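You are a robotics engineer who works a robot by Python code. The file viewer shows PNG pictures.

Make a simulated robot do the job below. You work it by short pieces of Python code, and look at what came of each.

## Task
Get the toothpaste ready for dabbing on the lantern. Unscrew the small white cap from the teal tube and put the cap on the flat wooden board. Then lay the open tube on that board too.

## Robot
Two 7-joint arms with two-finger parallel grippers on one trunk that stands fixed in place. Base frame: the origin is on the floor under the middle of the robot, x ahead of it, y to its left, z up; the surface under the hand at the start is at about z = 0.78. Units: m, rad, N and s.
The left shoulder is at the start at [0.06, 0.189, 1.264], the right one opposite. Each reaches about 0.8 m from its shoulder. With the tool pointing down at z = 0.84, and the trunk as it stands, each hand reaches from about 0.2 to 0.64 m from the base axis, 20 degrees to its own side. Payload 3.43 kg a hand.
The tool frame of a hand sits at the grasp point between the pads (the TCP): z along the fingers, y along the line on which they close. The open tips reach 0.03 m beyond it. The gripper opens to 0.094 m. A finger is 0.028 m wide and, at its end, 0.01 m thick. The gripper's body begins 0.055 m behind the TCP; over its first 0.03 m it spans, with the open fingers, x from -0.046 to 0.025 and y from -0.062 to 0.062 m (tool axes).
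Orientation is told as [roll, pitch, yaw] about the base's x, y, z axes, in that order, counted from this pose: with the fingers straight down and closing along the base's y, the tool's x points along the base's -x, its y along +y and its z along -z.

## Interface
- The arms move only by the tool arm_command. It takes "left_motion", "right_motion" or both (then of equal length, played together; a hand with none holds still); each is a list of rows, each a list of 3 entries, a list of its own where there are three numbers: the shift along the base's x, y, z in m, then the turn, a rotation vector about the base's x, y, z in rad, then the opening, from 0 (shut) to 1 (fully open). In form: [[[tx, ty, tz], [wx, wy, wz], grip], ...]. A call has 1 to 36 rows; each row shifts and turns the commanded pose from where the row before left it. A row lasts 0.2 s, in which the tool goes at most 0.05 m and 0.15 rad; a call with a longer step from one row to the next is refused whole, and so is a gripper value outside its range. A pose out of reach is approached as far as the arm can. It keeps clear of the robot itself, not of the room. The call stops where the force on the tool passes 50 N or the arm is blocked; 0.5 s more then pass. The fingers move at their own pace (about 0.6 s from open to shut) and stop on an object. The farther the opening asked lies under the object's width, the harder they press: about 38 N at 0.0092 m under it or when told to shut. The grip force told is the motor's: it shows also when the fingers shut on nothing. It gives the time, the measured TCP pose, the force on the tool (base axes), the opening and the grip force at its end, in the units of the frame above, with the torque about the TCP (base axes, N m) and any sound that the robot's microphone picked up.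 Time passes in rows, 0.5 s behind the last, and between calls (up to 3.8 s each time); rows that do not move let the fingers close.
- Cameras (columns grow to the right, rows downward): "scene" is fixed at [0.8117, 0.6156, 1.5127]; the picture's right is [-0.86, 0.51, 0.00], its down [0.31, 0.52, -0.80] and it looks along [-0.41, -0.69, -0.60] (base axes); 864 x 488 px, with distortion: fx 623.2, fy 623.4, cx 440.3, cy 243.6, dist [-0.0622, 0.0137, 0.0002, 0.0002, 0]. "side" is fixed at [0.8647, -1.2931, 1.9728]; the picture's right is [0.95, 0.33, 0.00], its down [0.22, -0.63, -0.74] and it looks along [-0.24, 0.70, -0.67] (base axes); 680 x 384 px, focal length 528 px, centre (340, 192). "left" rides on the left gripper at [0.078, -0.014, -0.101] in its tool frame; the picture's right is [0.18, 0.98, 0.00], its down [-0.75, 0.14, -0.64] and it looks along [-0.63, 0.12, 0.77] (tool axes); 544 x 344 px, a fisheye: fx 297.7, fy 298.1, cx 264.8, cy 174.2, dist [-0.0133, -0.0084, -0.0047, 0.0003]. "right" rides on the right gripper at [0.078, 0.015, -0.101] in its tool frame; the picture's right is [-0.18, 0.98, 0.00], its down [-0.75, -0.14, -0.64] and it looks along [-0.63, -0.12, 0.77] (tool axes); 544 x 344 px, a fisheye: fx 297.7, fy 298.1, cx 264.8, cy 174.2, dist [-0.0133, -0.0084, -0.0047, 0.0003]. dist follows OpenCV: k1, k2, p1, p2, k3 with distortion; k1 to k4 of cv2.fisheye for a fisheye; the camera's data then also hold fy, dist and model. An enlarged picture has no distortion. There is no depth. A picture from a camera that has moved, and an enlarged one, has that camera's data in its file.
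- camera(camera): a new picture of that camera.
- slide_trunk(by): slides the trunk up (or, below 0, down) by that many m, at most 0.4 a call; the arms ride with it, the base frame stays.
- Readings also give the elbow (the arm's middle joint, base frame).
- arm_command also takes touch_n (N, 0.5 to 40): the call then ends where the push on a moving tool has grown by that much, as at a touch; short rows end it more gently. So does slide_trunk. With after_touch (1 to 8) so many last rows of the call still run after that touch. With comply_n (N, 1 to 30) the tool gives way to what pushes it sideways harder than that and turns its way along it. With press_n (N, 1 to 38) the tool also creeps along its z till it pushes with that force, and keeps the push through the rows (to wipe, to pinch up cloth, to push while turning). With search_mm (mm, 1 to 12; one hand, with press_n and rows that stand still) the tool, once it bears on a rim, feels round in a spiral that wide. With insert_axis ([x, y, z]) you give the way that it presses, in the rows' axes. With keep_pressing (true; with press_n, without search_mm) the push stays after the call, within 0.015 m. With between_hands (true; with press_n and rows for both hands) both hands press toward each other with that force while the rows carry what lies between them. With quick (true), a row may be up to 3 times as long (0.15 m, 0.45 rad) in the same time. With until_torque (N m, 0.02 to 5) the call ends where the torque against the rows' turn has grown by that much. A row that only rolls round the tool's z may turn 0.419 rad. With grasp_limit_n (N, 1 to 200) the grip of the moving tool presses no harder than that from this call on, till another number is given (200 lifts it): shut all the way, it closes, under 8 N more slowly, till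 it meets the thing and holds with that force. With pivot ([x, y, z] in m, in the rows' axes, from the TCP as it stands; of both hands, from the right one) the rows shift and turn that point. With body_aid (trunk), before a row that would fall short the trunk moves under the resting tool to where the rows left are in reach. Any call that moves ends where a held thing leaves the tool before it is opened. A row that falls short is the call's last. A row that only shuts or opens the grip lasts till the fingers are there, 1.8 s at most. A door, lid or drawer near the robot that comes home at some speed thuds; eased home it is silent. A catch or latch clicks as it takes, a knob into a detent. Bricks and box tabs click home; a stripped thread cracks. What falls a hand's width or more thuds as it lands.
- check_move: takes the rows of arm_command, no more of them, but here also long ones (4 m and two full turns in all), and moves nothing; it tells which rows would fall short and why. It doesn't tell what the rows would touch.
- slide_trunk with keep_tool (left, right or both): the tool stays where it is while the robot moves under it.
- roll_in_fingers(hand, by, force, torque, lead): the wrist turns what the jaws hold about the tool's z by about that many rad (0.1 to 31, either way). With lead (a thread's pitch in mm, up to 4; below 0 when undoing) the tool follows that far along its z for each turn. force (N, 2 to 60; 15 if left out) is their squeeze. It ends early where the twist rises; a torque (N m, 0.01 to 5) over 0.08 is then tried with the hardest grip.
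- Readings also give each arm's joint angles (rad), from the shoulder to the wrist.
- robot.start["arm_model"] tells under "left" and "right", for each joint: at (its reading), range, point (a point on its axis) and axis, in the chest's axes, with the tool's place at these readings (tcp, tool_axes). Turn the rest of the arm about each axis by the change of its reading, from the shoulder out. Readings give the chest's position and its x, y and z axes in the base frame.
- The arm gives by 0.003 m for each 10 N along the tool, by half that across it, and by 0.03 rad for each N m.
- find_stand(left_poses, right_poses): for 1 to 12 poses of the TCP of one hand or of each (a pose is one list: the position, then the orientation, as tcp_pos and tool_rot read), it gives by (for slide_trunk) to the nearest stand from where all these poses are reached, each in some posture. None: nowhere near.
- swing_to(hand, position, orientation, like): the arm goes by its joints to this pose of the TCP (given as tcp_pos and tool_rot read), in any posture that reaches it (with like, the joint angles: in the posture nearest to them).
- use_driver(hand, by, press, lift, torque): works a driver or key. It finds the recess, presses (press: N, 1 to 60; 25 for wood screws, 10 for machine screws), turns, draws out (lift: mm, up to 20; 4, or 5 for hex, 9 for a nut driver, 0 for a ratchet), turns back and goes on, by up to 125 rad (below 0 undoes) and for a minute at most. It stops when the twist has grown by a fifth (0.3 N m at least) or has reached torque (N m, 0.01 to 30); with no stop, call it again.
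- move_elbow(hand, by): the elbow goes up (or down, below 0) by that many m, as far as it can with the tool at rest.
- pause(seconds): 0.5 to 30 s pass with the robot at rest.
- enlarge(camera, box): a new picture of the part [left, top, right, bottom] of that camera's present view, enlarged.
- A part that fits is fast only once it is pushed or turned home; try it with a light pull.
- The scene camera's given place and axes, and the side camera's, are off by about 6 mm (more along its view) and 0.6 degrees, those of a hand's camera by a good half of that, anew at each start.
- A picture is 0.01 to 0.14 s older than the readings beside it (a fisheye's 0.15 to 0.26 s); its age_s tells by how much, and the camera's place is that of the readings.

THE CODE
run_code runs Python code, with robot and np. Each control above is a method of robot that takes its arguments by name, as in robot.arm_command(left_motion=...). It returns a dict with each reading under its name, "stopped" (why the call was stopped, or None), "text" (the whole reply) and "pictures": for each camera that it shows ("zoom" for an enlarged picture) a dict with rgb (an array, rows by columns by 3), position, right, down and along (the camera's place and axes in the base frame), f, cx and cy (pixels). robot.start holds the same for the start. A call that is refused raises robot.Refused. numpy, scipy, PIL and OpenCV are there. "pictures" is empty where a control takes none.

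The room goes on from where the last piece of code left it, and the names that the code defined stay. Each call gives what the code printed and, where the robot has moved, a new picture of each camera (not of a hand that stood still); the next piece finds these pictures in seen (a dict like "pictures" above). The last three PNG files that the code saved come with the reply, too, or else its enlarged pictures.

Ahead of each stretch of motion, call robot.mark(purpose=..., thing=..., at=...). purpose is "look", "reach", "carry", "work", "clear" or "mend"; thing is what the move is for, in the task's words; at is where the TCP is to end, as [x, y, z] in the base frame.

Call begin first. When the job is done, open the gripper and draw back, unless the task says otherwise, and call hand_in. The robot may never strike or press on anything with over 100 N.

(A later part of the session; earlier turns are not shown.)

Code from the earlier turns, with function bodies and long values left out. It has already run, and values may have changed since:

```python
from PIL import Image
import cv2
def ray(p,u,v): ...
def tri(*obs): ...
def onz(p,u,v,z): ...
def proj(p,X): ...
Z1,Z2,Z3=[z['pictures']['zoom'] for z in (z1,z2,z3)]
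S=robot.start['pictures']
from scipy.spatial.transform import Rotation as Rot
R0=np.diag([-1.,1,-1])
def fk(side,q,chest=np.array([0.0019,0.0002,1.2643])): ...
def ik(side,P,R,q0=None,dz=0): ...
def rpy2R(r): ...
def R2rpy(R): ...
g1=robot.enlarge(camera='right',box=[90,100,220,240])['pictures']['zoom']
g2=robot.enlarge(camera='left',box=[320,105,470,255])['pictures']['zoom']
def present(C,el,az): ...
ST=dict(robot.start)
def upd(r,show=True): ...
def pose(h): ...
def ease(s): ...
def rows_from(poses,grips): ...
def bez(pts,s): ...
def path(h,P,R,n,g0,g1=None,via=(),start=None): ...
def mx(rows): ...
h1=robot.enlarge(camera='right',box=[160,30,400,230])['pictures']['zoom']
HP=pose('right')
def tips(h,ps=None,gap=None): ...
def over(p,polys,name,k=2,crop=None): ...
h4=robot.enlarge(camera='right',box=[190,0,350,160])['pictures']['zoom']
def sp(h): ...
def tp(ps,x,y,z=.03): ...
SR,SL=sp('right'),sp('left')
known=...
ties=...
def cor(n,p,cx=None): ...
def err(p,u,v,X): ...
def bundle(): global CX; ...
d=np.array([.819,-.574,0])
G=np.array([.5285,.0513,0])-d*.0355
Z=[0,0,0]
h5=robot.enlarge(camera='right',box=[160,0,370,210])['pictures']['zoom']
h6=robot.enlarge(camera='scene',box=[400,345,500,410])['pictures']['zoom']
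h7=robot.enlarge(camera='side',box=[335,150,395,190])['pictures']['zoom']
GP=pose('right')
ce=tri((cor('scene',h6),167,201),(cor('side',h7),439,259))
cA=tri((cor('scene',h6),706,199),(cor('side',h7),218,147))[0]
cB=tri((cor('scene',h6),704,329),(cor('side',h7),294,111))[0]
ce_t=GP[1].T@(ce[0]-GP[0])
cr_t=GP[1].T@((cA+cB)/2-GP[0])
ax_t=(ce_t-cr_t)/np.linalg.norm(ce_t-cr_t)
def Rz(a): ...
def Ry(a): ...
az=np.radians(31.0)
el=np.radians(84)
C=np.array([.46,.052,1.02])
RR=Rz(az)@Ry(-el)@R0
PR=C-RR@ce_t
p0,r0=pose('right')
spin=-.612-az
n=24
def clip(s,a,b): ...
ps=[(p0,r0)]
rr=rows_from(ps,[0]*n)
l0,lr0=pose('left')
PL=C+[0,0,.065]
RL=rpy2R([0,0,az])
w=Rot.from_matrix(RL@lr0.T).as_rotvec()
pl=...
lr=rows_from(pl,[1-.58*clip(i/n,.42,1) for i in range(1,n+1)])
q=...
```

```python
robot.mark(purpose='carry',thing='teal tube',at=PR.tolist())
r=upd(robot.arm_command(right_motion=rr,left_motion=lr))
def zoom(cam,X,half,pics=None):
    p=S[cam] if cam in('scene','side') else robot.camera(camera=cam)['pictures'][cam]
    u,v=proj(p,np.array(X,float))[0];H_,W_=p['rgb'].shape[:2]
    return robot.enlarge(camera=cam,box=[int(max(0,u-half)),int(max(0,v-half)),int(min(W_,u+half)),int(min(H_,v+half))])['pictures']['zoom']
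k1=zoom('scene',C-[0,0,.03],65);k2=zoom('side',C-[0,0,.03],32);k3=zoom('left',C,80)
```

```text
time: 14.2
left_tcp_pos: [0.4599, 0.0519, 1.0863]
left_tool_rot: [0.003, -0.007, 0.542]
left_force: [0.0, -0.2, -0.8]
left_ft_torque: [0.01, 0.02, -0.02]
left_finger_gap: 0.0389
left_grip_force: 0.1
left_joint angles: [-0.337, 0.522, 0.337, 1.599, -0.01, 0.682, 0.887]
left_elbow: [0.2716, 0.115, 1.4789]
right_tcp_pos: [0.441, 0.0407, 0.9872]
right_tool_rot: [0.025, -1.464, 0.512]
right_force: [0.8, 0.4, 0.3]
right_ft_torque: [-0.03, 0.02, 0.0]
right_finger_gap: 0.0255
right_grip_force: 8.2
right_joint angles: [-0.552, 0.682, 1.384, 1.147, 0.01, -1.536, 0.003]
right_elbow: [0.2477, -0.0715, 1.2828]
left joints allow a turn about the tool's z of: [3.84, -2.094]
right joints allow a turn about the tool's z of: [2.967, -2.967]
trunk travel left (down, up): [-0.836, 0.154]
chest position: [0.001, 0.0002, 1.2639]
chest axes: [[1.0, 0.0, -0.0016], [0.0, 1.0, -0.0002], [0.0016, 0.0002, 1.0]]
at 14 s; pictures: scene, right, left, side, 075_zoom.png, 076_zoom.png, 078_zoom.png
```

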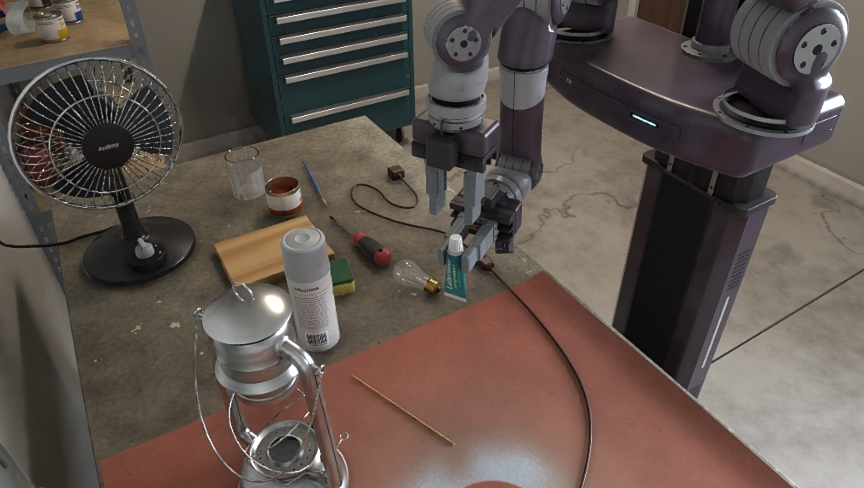

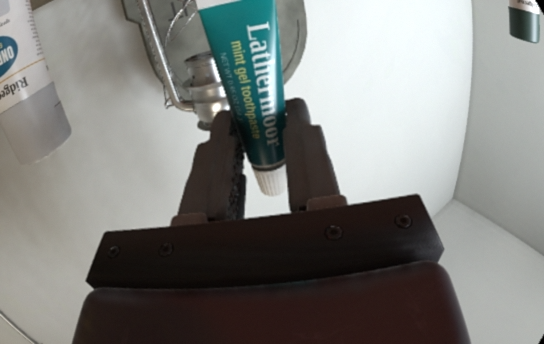

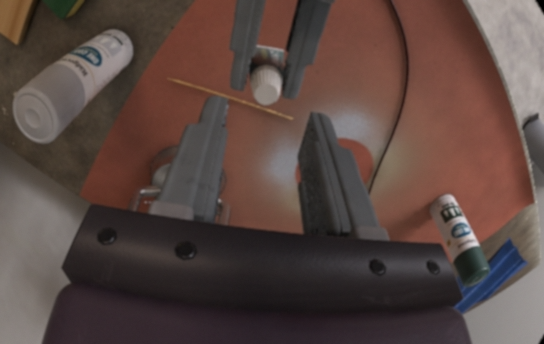

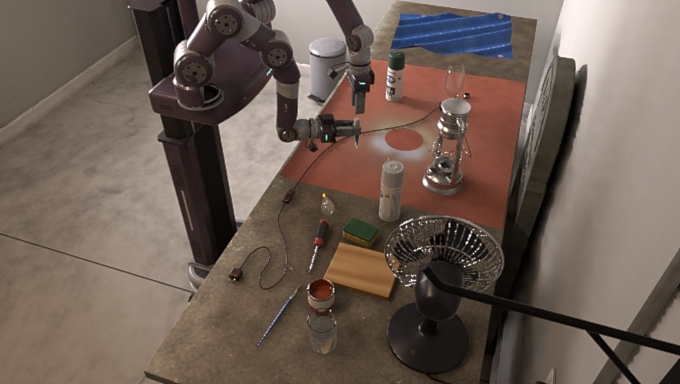

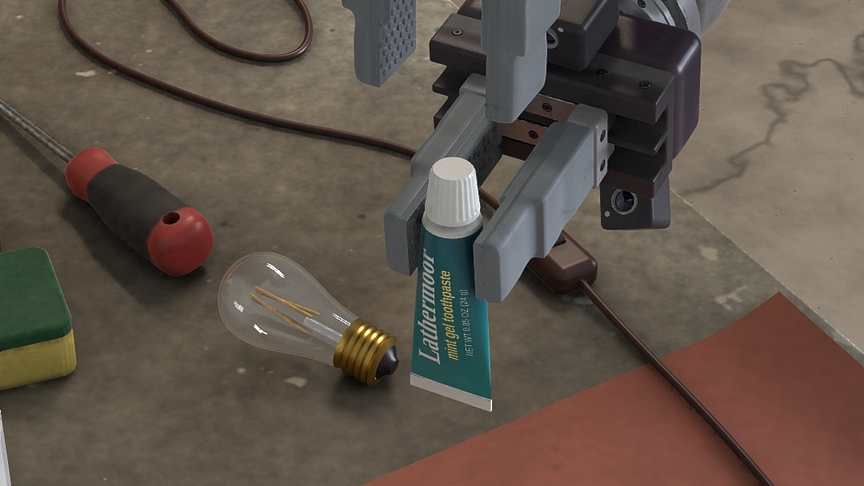

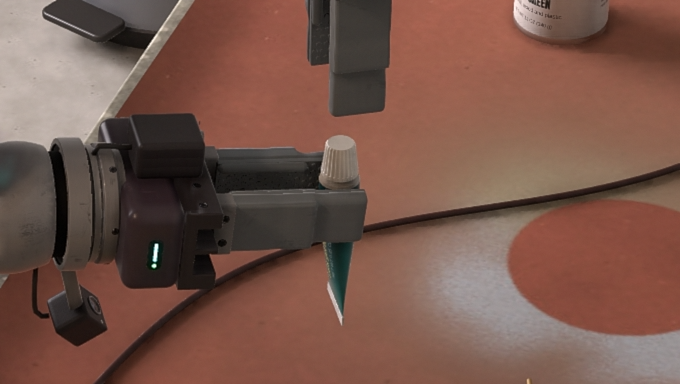

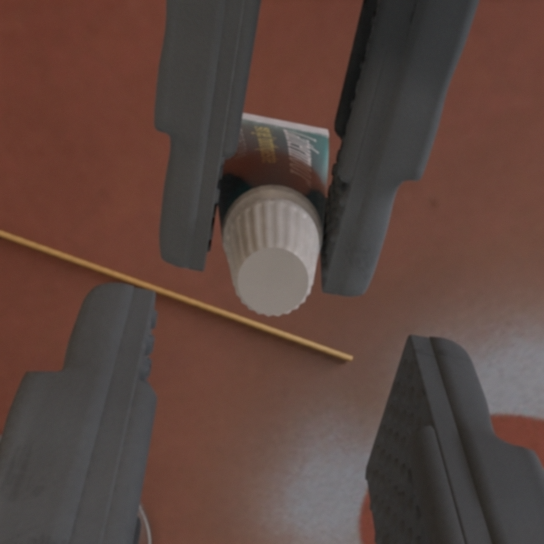

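```python
LP,RP=pose('left'),pose('right');g=.0195;gr=.0128
new=[('left',k3,156,292,tp(LP,.014,-g)),('left',k3,409,335,tp(LP,.014,g)),('left',k3,365,475,tp(LP,-.014,g)),
('left',k3,203,271,tp(RP,-.014,-gr)),('left',k3,322,293,tp(RP,-.014,gr)),
('scene',k1,380,87,tp(LP,-.014,-g)),('scene',k1,415,54,tp(LP,.014,-g)),('scene',k1,410,276,tp(RP,.014,-gr)),('scene',k1,474,242,tp(RP,-.014,gr)),
('side',k2,309,66,tp(LP,.014,g)),('side',k2,366,189,tp(RP,-.014,-gr))]
for n_,p,u,v,X in new: print(n_,u,v,proj(cor(n_,p),X).round(1))
known+=new
ties['cap2']=[('scene',k1,453,169),('side',k2,340,143),('left',k3,273,282)]
ties['crA']=[('scene',k1,411,385),('side',k2,342,326)]
ties['crB']=[('scene',k1,492,411),('side',k2,328,291),('left',k3,328,129)]
bundle()
print('predicted',tp(RP,*ce_t),tp(RP,*cr_t))
```

```text
left 156 292 [[176.4 309.5]]
left 409 335 [[418.  349.6]]
left 365 475 [[373.4 486.2]]
left 203 271 [[212.7 288.1]]
left 322 293 [[324.6 307.6]]
scene 380 87 [[376.4  86.8]]
scene 415 54 [[413.9  47.2]]
scene 410 276 [[406.2 274.8]]
scene 474 242 [[465.2 239.1]]
side 309 66 [[315.2  63.3]]
side 366 189 [[368.7 184.8]]
[[-0.0085  0.0011 -0.0017 -0.0027  0.0036  0.0113]
 [-0.      0.0018 -0.0012 -0.002   0.0001 -0.0019]
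 [ 0.0026 -0.0002  0.0085  0.0031 -0.0135  0.005 ]
 [ 0.0016  0.0018 -0.0042 -0.0032 -0.0039 -0.0009]] 63.11128463107648
[0.3, 0.7, 1.4, 1.4, 1.0, 1.2, 2.3, 1.1, 0.7, 0.2, 0.5, 1.3, 1.6, 1.7, 1.8, 2.3, 0.2, 0.1, 0.6, 1.2, 0.9, 0.9, 1.8, 0.2, 2.0, 1.3, 1.3]
crimpA (array([0.4308, 0.1001, 0.7819]), [0.0002, 0.0004, 0.0004])
crimpB (array([0.451 , 0.1289, 0.7824]), [0.0001, 0.0001, 0.0001])
crimpA2 (array([0.4357, 0.096 , 0.7826]), [0.0006, 0.0002, 0.0011, 0.0014])
capend (array([0.5296, 0.0518, 0.7936]), [0.0002, 0.0002])
sd (array([ 0.4682, -0.4103,  0.7851]), [0.0004, 0.0004, 0.0004])
brush (array([ 0.4606, -0.4489,  0.7851]), [0.0009, 0.0011, 0.0015])
bNR (array([ 0.5154, -0.423 ,  0.7978]), [0.0007, 0.0016, 0.0019])
bNL (array([ 0.5162, -0.2775,  0.7961]), [0.0007, 0.0009, 0.001])
bFR (array([ 0.7042, -0.4167,  0.8038]), [0.0002, 0.0002])
can (array([ 0.6209, -0.1005,  0.9849]), [0.0001, 0.0001])
cap2 (array([0.4581, 0.0515, 1.0185]), [0.0002, 0.0002, 0.0003])
crA (array([0.4666, 0.037 , 0.9086]), [0.0003, 0.0003])
crB (array([0.4494, 0.0658, 0.9087]), [0.001, 0.0006, 0.0012])
predicted [0.46116752 0.05122961 1.02000303] [0.46130224 0.05157961 0.91084138]
at 14 s; pictures: none, as the robot has not moved
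```

```python
def camtool(p,ps):
    B=np.stack([p['right'],p['down'],p['along']],1);return (ps[1].T@(p['position']-ps[0])).round(4),(ps[1].T@B).T.round(4).tolist()
for p,ps_ in ((g2,SL),(k3,LP),(g1,SR),(h1,HP),(h5,GP),(seen['right'],RP)): print(camtool(p,ps_))
k4=zoom('scene',C+[0,0,.01],40);k5=zoom('side',C+[0,0,.01],20)
def tips(h,ps=None,gap=None):
    P,R=pose(h) if ps is None else ps;g=(ST[h+'_finger_gap'] if gap is None else gap)/2
    T=np.array([P+R@np.array([x,s*(g+t),.03]) for s in (1,-1) for x,t in ((.014,0),(-.014,0),(-.014,.009),(.014,.009))]);return [T[:4],T[4:]]
def circ(c,r,R=np.eye(3)): return np.array([c+R@np.array([r*np.cos(a),r*np.sin(a),0]) for a in np.linspace(0,2*np.pi,32)])
for nme,p,f in (('scene',k4,'a.png'),('side',k5,'b.png'),('left',k3,'c.png')):
    over(cor(nme,p),tips('left')+tips('right')+[circ(np.array([.4581,.0515,1.0185]),.0075),np.array([tp(LP,0,0,.03),tp(LP,0,0,.0678)])],f)
```

```text
(array([ 0.0776, -0.0144, -0.1019]), [[0.1857, 0.9826, 0.0004], [-0.7523, 0.1424, -0.6433], [-0.6321, 0.1191, 0.7656]])
(array([ 0.0789, -0.016 , -0.1009]), [[0.1851, 0.9826, 0.0001], [-0.7549, 0.1422, -0.6401], [-0.629, 0.1185, 0.7683]])
(array([ 0.0783,  0.0156, -0.1002]), [[-0.1844, 0.9828, 0.0018], [-0.7533, -0.1402, -0.6426], [-0.6313, -0.1199, 0.7662]])
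(array([ 0.0782,  0.0133, -0.0987]), [[-0.1829, 0.9831, -0.0002], [-0.7535, -0.1403, -0.6422], [-0.6314, -0.1172, 0.7665]])
(array([ 0.0777,  0.0145, -0.0997]), [[-0.1861, 0.9826, -0.0014], [-0.7537, -0.1436, -0.6413], [-0.6304, -0.1182, 0.7672]])
(array([ 0.0794,  0.0162, -0.1019]), [[-0.1833, 0.9831, -0.0044], [-0.7548, -0.1435, -0.64], [-0.6299, -0.114, 0.7683]])
at 14 s; pictures: a.png, b.png, c.png
```

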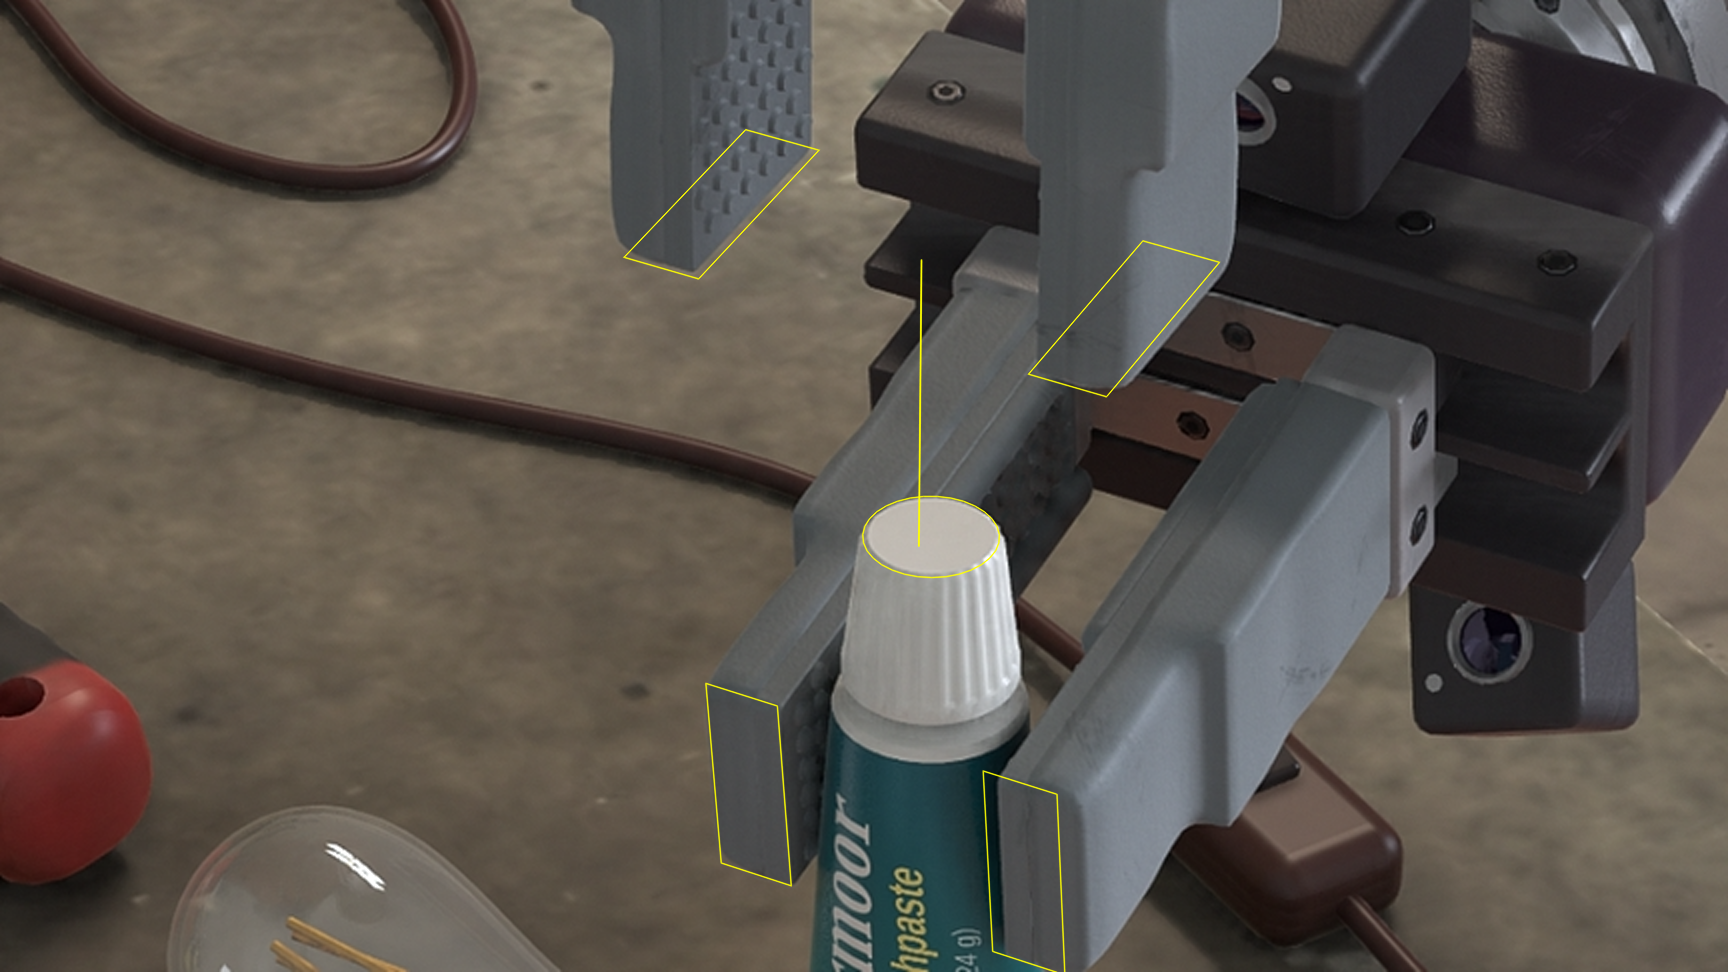

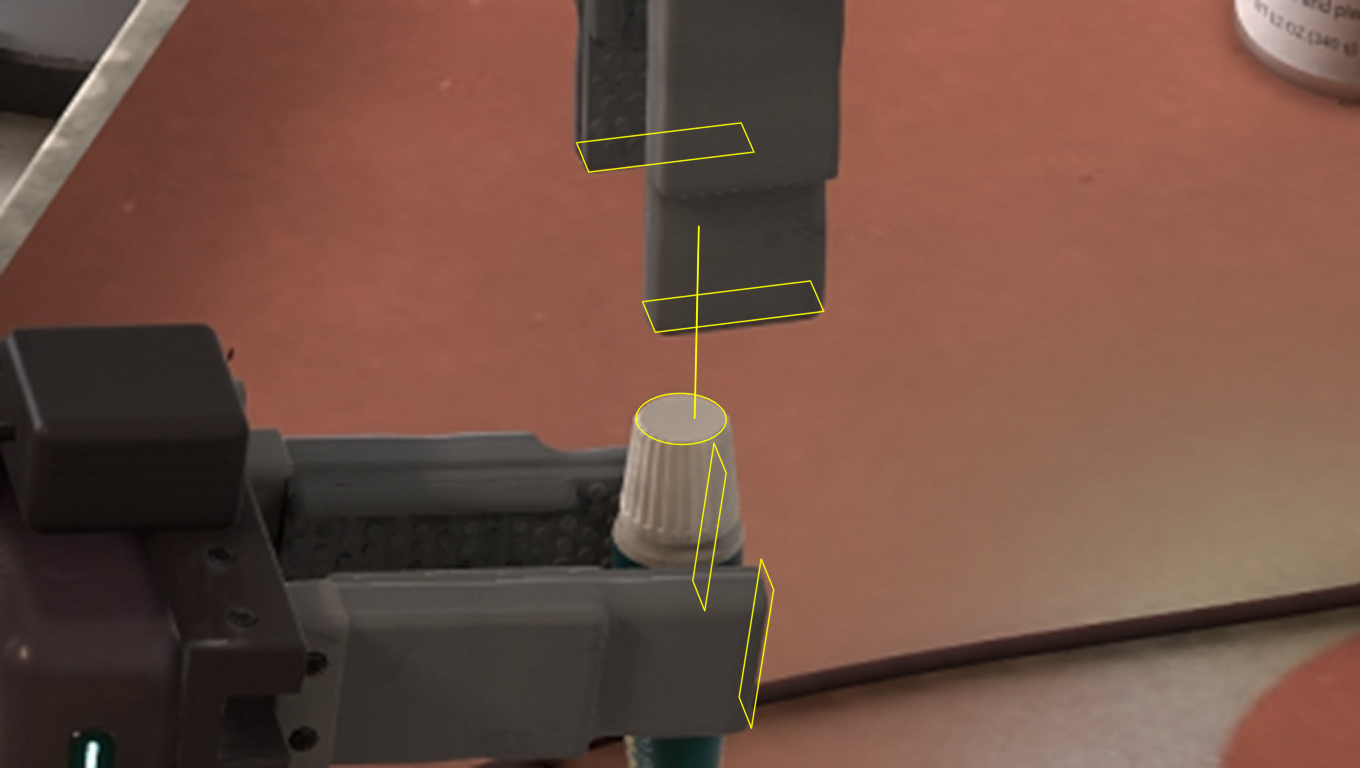

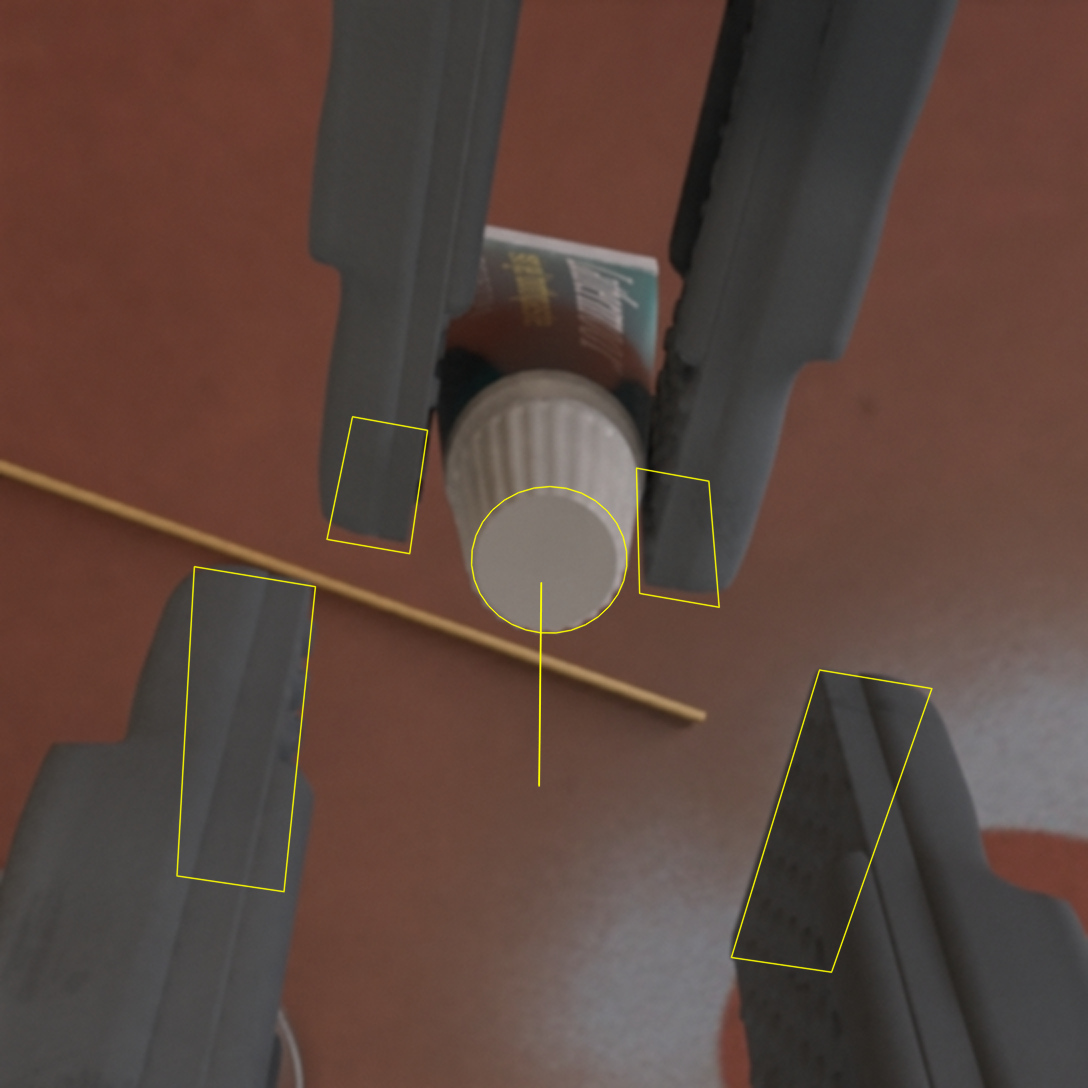

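```python
PLg=LP[0]+[-.0019,-.0006,-.0488]
robot.mark(purpose='reach',thing='white cap',at=PLg.tolist())
r=upd(robot.arm_command(left_motion=path('left',PLg,rpy2R([0.001,-.002,az]),7,.42,.32)))
Cc=np.array([.4581,.0515,1.0185])
def look3(X=Cc,h=(40,20,70),hand='left'):
    return zoom('scene',X,h[0]),zoom('side',X,h[1]),zoom(hand,X,h[2])
k1,k2,k3=look3()
```

```text
time: 16.5
left_tcp_pos: [0.4577, 0.0512, 1.0366]
left_tool_rot: [-0.003, 0.006, 0.542]
left_force: [-0.4, 0.2, -0.1]
left_ft_torque: [0.0, 0.0, 0.0]
left_finger_gap: 0.0292
left_grip_force: 0.0
left_joint angles: [-0.335, 0.607, 0.387, 1.576, 0.01, 0.569, 0.867]
left_elbow: [0.287, 0.11, 1.4514]
right_tcp_pos: [0.4411, 0.0407, 0.9873]
right_tool_rot: [0.026, -1.463, 0.514]
right_force: [-0.3, 0.2, -0.9]
right_ft_torque: [-0.02, 0.0, -0.01]
right_finger_gap: 0.0255
right_grip_force: 8.5
right_joint angles: [-0.552, 0.682, 1.384, 1.147, 0.009, -1.536, 0.003]
right_elbow: [0.2477, -0.0715, 1.2828]
left joints allow a turn about the tool's z of: [3.84, -2.094]
trunk travel left (down, up): [-0.836, 0.154]
chest position: [0.0012, 0.0002, 1.2639]
chest axes: [[1.0, 0.0, -0.0017], [0.0, 1.0, -0.0001], [0.0017, 0.0001, 1.0]]
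at 16 s; pictures: scene, left, side, 083_zoom.png, 084_zoom.png, 086_zoom.png
```

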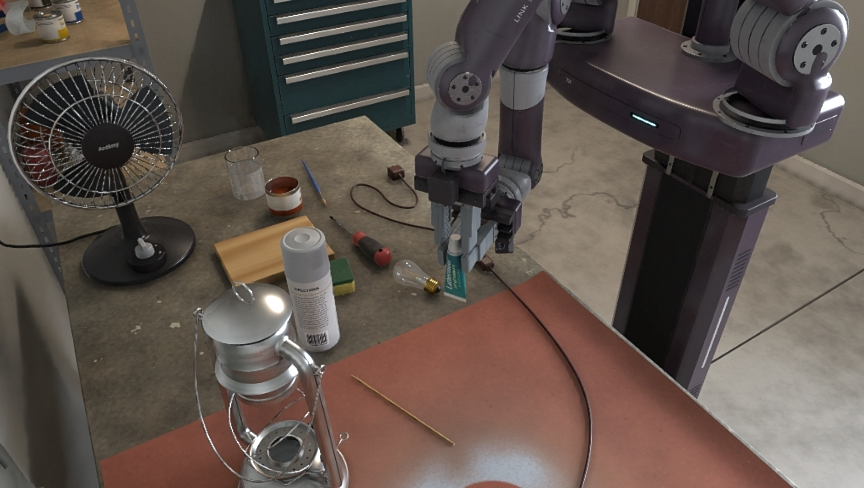

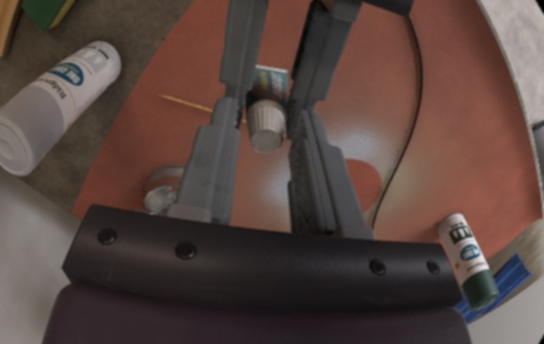

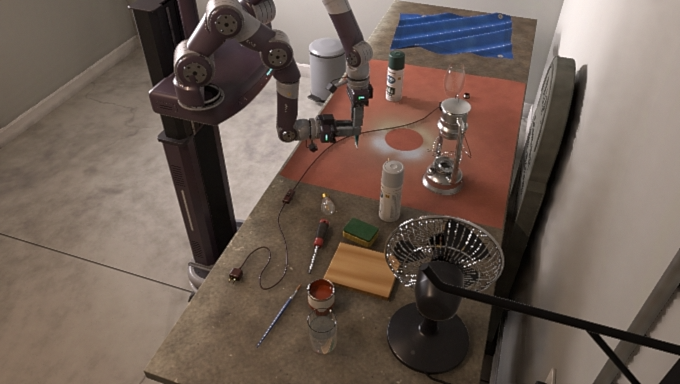

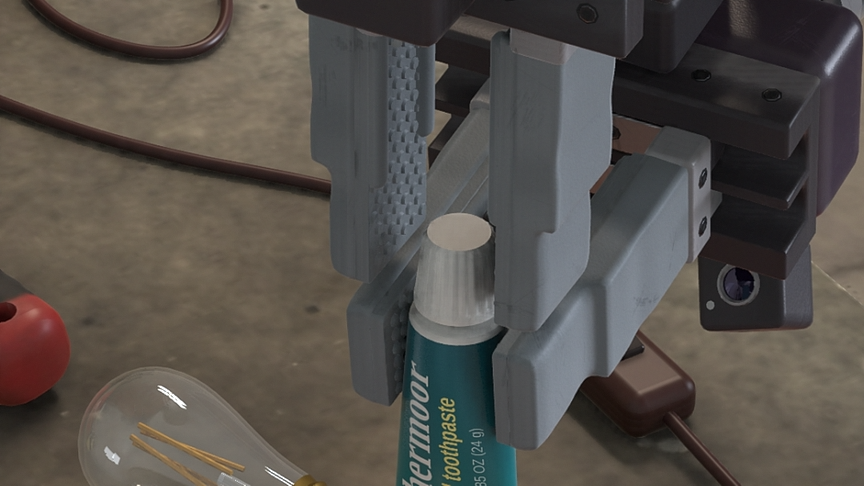

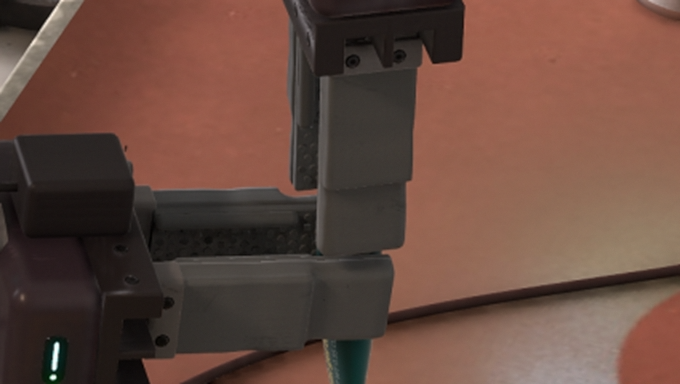

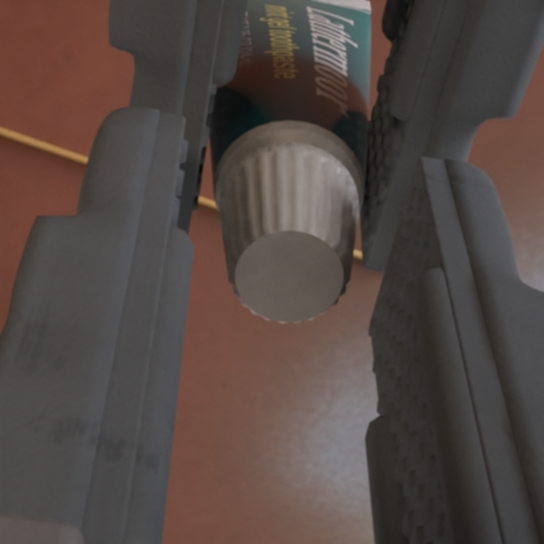

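```python
robot.mark(purpose='work',thing='white cap',at=PLg.tolist())
def brief(r):
    upd(r,False);print(r['stopped'],{k:v for k,v in r.items() if any(s in k for s in('tcp','rot','force','torque','gap','sound'))})
brief(robot.arm_command(left_motion=[[Z,Z,0.]],right_motion=[[Z,Z,0.]],grasp_limit_n=18))
m0=zoom('left',Cc,70)
brief(robot.arm_command(left_motion=[[[0,0,.00004],[0,0,.1],0.]]*6,until_torque=.35))
m1=zoom('left',Cc,70);m2=zoom('scene',Cc-[0,0,.03],60)
```

```text
None {'left_tcp_pos': [0.4578, 0.0513, 1.0371], 'left_tool_rot': [0.002, 0.007, 0.54], 'left_force': [-2.0, 1.6, -0.2], 'left_mean force': [-0.9, 0.32, 0.06], 'left_ft_torque': [-0.01, 0.06, -0.01], 'left_finger_gap': 0.0173, 'left_grip_force': 18.9, 'right_tcp_pos': [0.4413, 0.0406, 0.9874], 'right_tool_rot': [0.004, -1.464, 0.535], 'right_force': [2.9, 0.0, -1.0], 'right_mean force': [0.78, -0.6, -0.57], 'right_ft_torque': [0.05, 0.05, -0.05], 'right_finger_gap': 0.025, 'right_grip_force': 18.3}
None {'left_tcp_pos': [0.4578, 0.0514, 1.0371], 'left_tool_rot': [0.002, 0.002, 1.136], 'left_force': [0.2, -0.1, 2.8], 'left_ft_torque': [0.07, -0.03, -0.13], 'left_finger_gap': 0.0174, 'left_grip_force': 18.0, 'right_tcp_pos': [0.4391, 0.0409, 0.9855], 'right_tool_rot': [-0.018, -1.462, 0.562], 'right_force': [-0.9, 0.4, -2.6], 'right_ft_torque': [-0.06, 0.01, 0.1], 'right_finger_gap': 0.025, 'right_grip_force': 17.9}
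at 19 s; pictures: scene, left, side, 090_zoom.png, 093_zoom.png, 094_zoom.png
```

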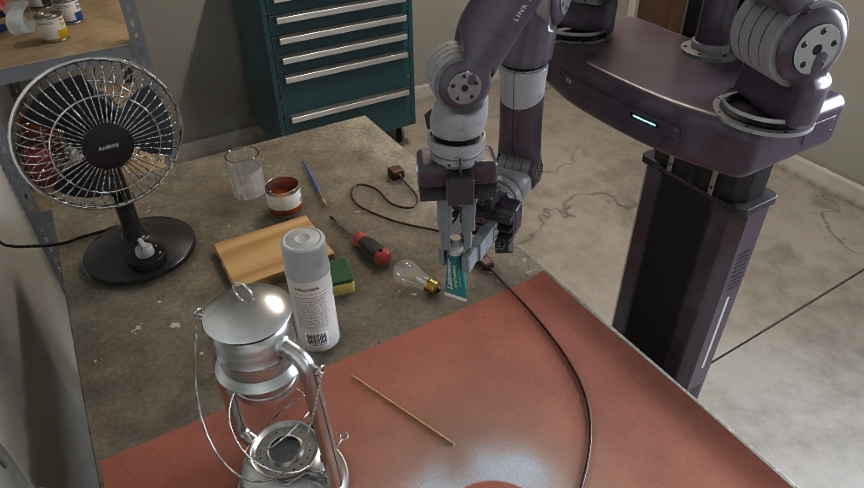

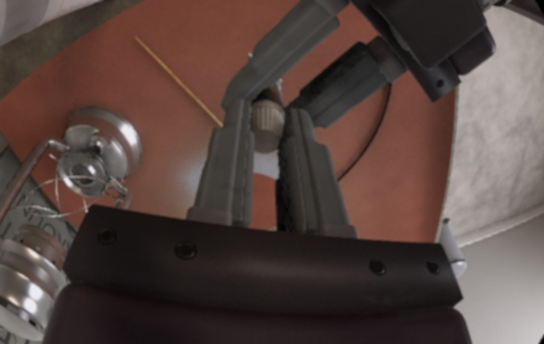

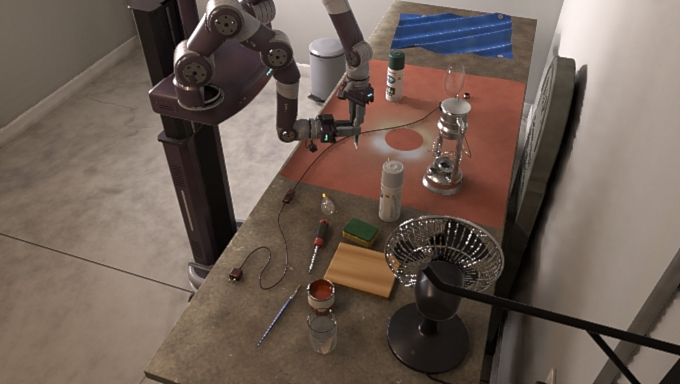

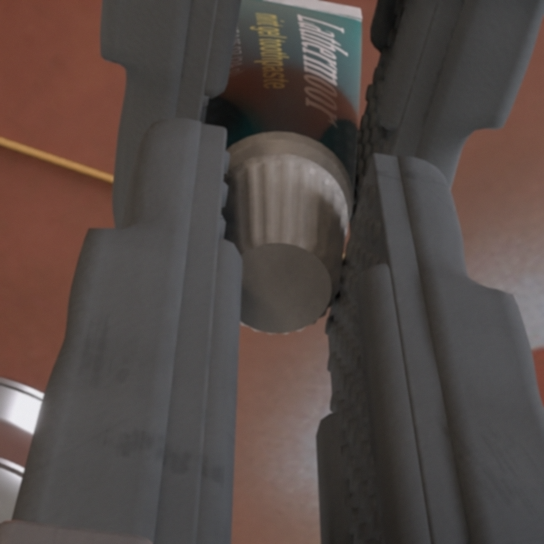

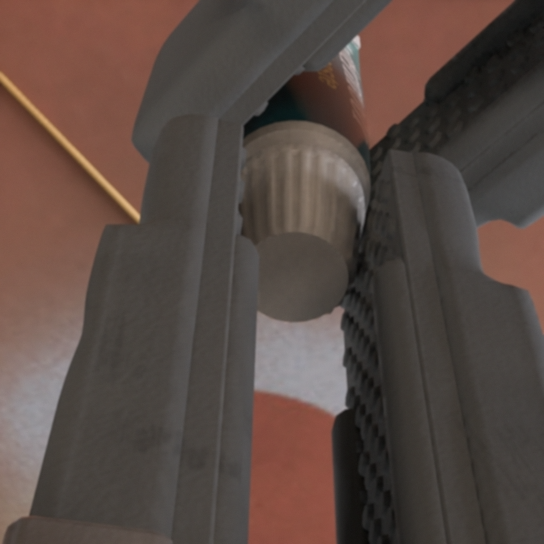

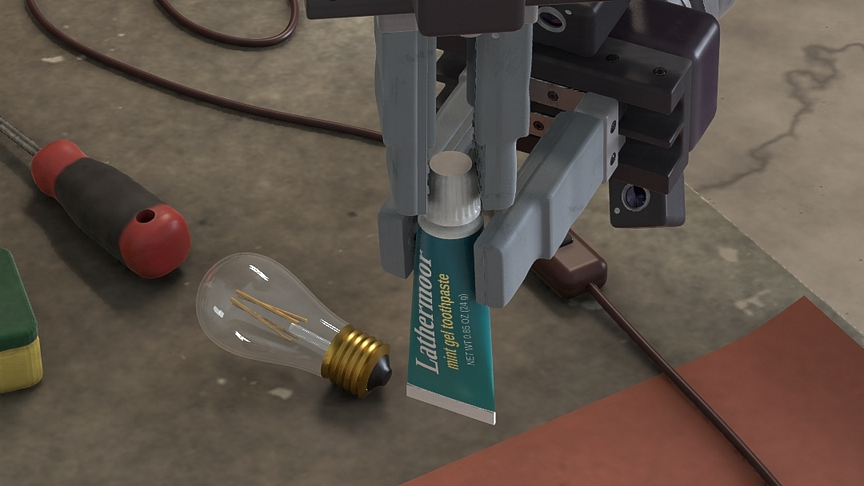

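```python
m3=robot.enlarge(camera='right',box=[160,0,370,210])['pictures']['zoom']
def pair(ps,crop,k,name):
    ims=[]
    for p in ps:
        im=p['rgb'][crop[1]:crop[3],crop[0]:crop[2]].astype(float);ims.append(cv2.resize(np.clip(im*200/np.percentile(im,90),0,255).astype(np.uint8),None,fx=k,fy=k,interpolation=cv2.INTER_CUBIC))
    Image.fromarray(np.hstack(ims)).save(name)
pair([h5,m3],[220,400,340,520],6,'a.png')
m4=robot.enlarge(camera='right',box=[245,155,295,205])['pictures']['zoom']
m5=zoom('scene',Cc,40)
pair([k1,m5],[370,190,550,400],4,'b.png')
Image.fromarray(m4['rgb']).save('c.png')
```

```text
at 19 s; pictures: a.png, b.png, c.png
```

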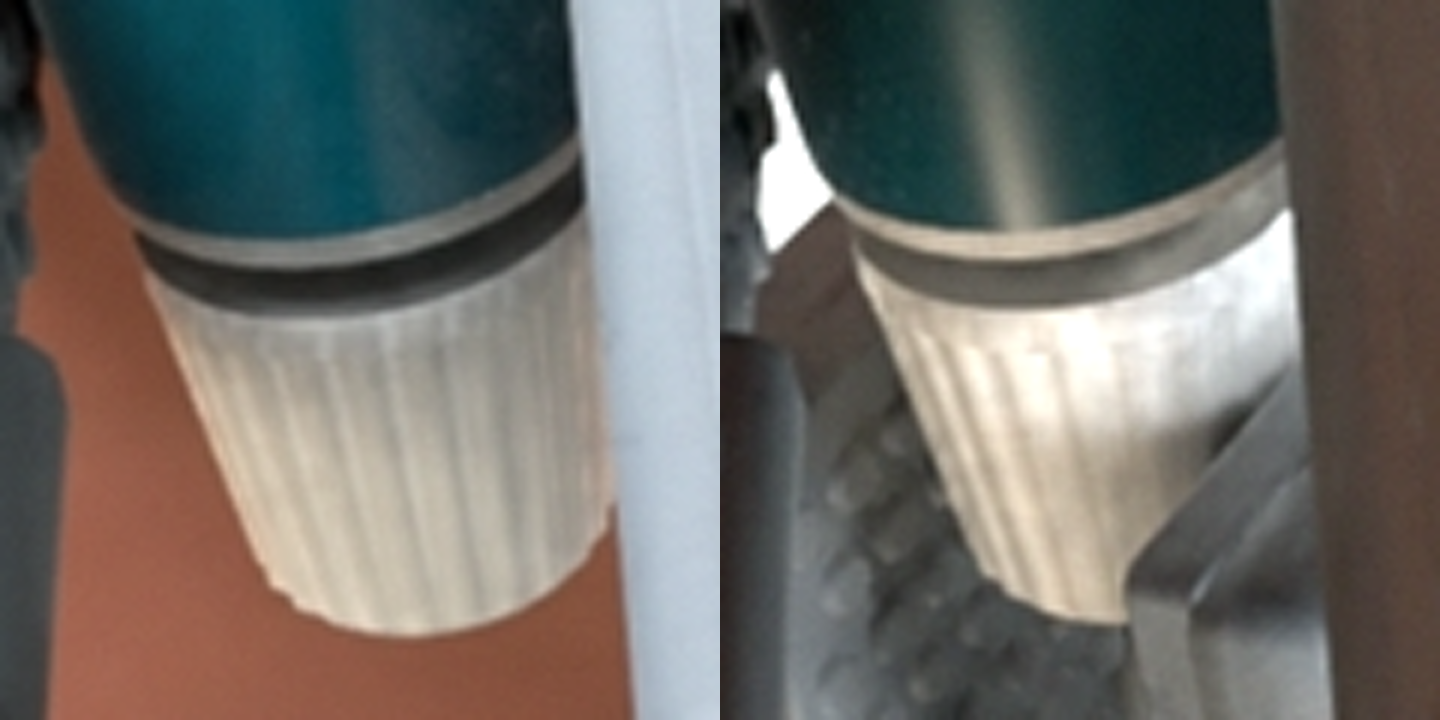

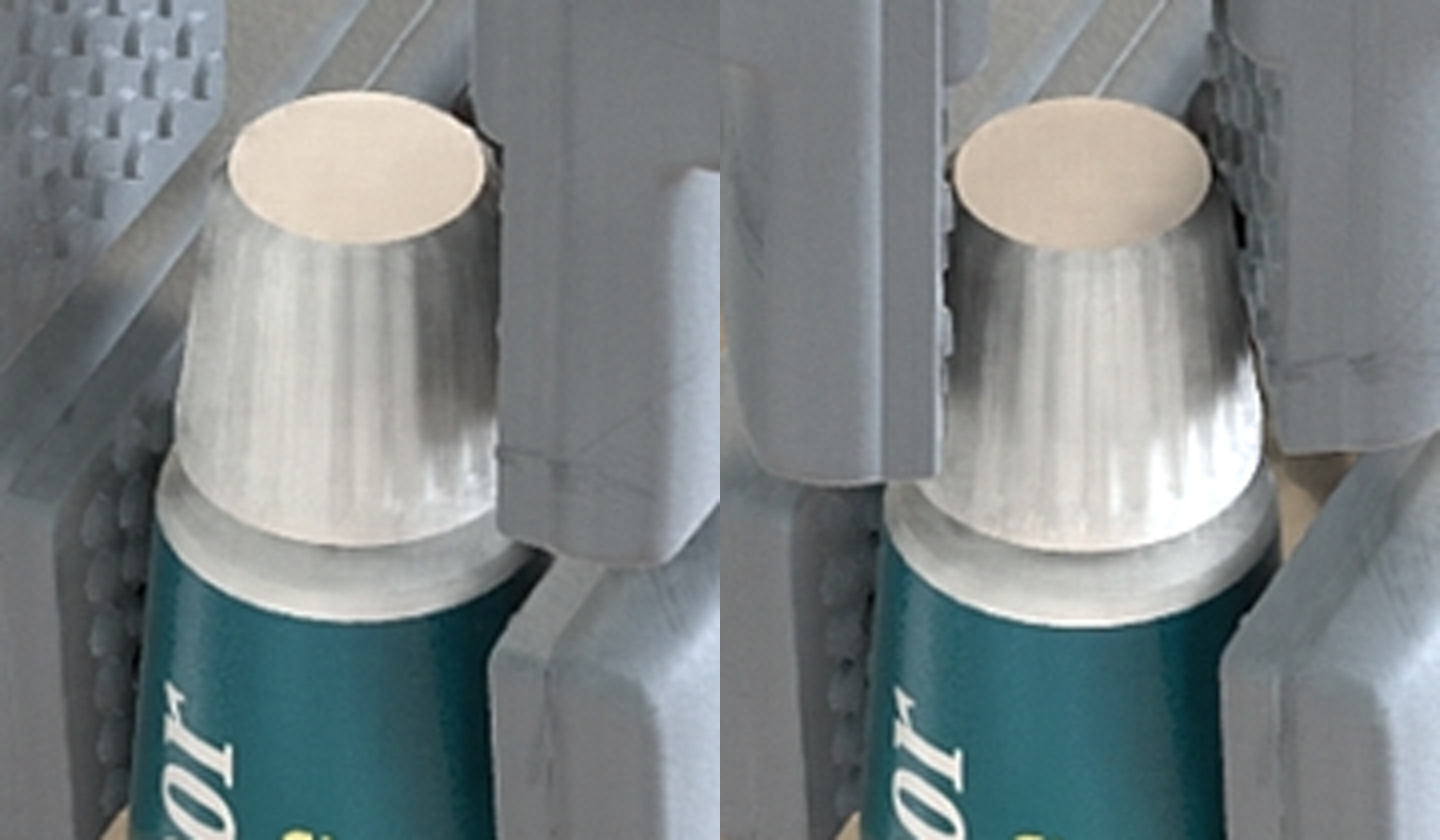

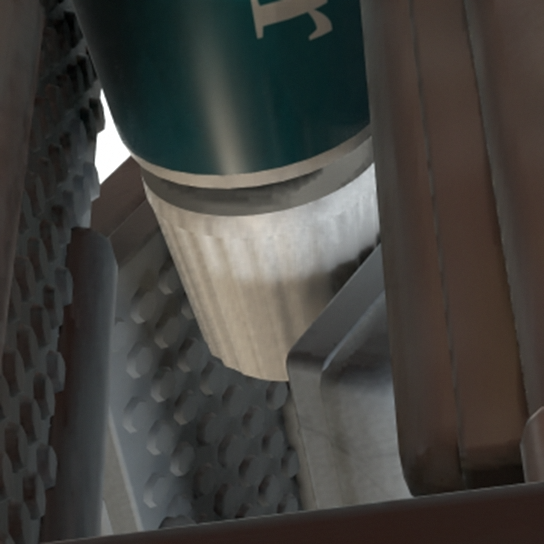

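```python
brief(robot.arm_command(right_motion=[[Z,Z,0.]],grasp_limit_n=30))
brief(robot.arm_command(left_motion=[[Z,Z,0.]]*2+[[[0,0,0],[0,0,.08],0.]]*5+[[Z,Z,0.]]*2,grasp_limit_n=200,until_torque=.4))
m1=zoom('left',Cc,70);m2=zoom('scene',Cc-[0,0,.03],60);m6=robot.enlarge(camera='right',box=[245,155,295,205])['pictures']['zoom']
```

```text
None {'left_tcp_pos': [0.458, 0.0513, 1.0368], 'left_tool_rot': [0.0, 0.002, 1.134], 'left_force': [1.3, 0.3, 2.3], 'left_mean force': [1.57, 0.29, 1.63], 'left_ft_torque': [0.02, -0.04, -0.08], 'left_finger_gap': 0.0174, 'left_grip_force': 18.5, 'right_tcp_pos': [0.4395, 0.0411, 0.9851], 'right_tool_rot': [0.021, -1.468, 0.518], 'right_force': [-1.9, 0.6, -1.4], 'right_mean force': [-1.21, -0.36, -2.02], 'right_ft_torque': [-0.05, 0.01, 0.14], 'right_finger_gap': 0.0248, 'right_grip_force': 29.2}
None {'left_tcp_pos': [0.4564, 0.0502, 1.0369], 'left_tool_rot': [0.0, 0.006, 1.534], 'left_force': [1.7, -1.6, 2.0], 'left_mean force': [1.11, -0.38, 2.4], 'left_ft_torque': [-0.02, -0.03, -0.28], 'left_finger_gap': 0.0164, 'left_grip_force': 37.7, 'right_tcp_pos': [0.4393, 0.0412, 0.9852], 'right_tool_rot': [0.019, -1.466, 0.526], 'right_force': [-1.3, 1.4, -3.9], 'right_mean force': [-1.06, 1.06, -2.87], 'right_ft_torque': [-0.03, 0.03, 0.28], 'right_finger_gap': 0.0248, 'right_grip_force': 29.8}
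at 22 s; pictures: scene, left, side, 102_zoom.png, 103_zoom.png, 104_zoom.png
```

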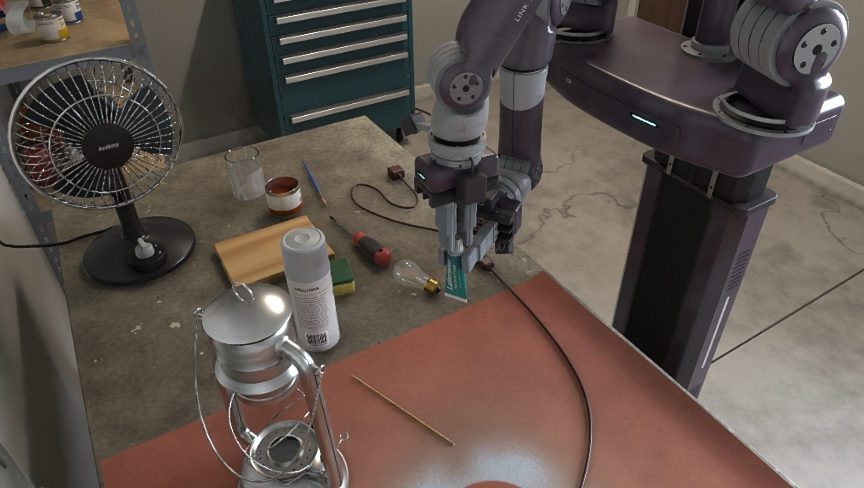

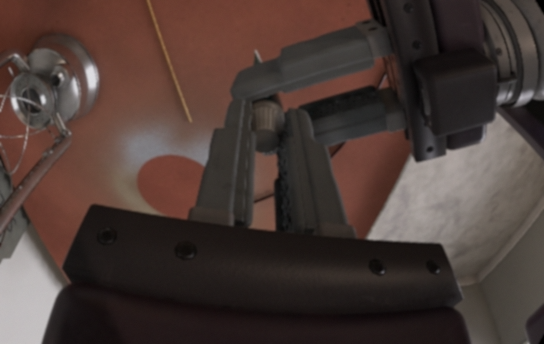

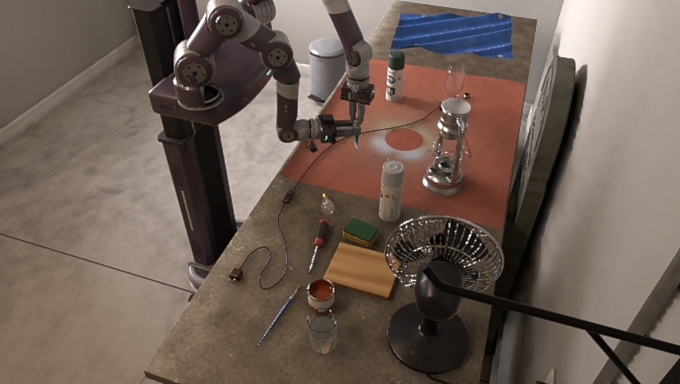

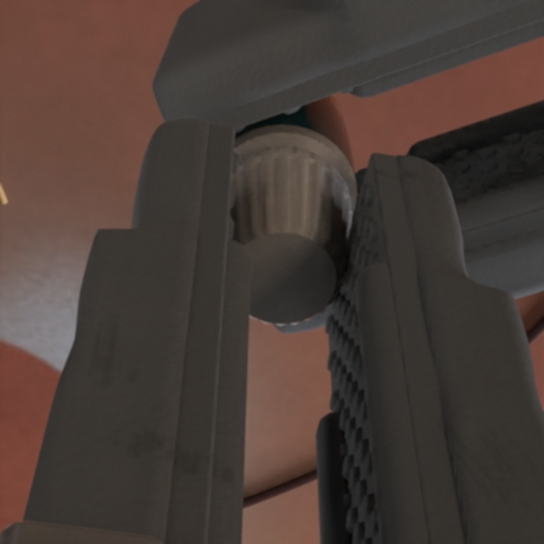

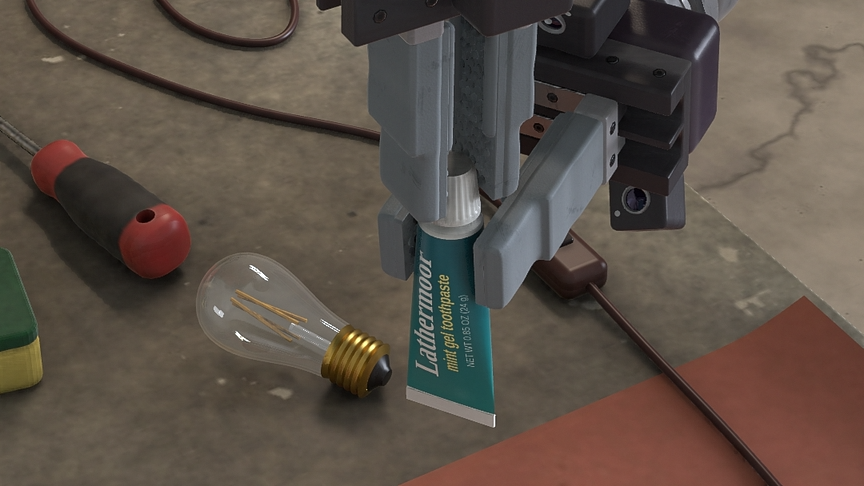

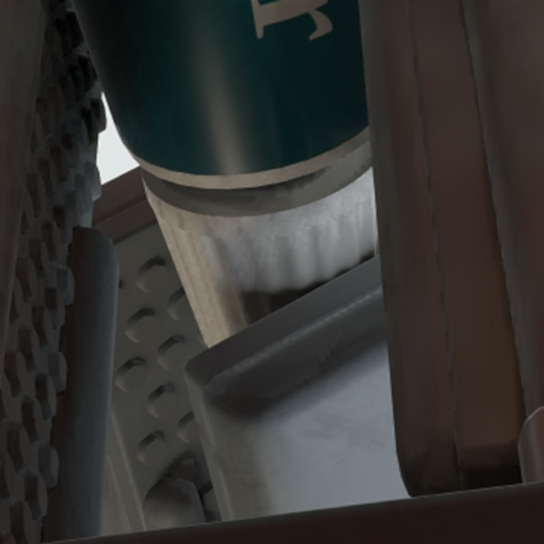

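```python
def vpair(ps,crop,k,name):
    ims=[]
    for p in ps:
        im=cv2.cvtColor(p['rgb'],cv2.COLOR_RGB2GRAY).astype(float)
        hp=cv2.GaussianBlur(im,(0,0),1)/(cv2.GaussianBlur(im,(0,0),9)+5)
        a=np.clip(128+(hp-1)*700,0,255)[crop[1]:crop[3],crop[0]:crop[2]];b=im[crop[1]:crop[3],crop[0]:crop[2]];b=np.clip(b*230/np.percentile(b,97),0,255)
        ims.append(cv2.resize(np.hstack([a,b]).astype(np.uint8),None,fx=k,fy=k,interpolation=cv2.INTER_CUBIC))
    Image.fromarray(np.vstack(ims)).save(name)
vpair([m4,m6],[130,140,390,300],3,'a.png')
```

```text
at 22 s; pictures: a.png
```

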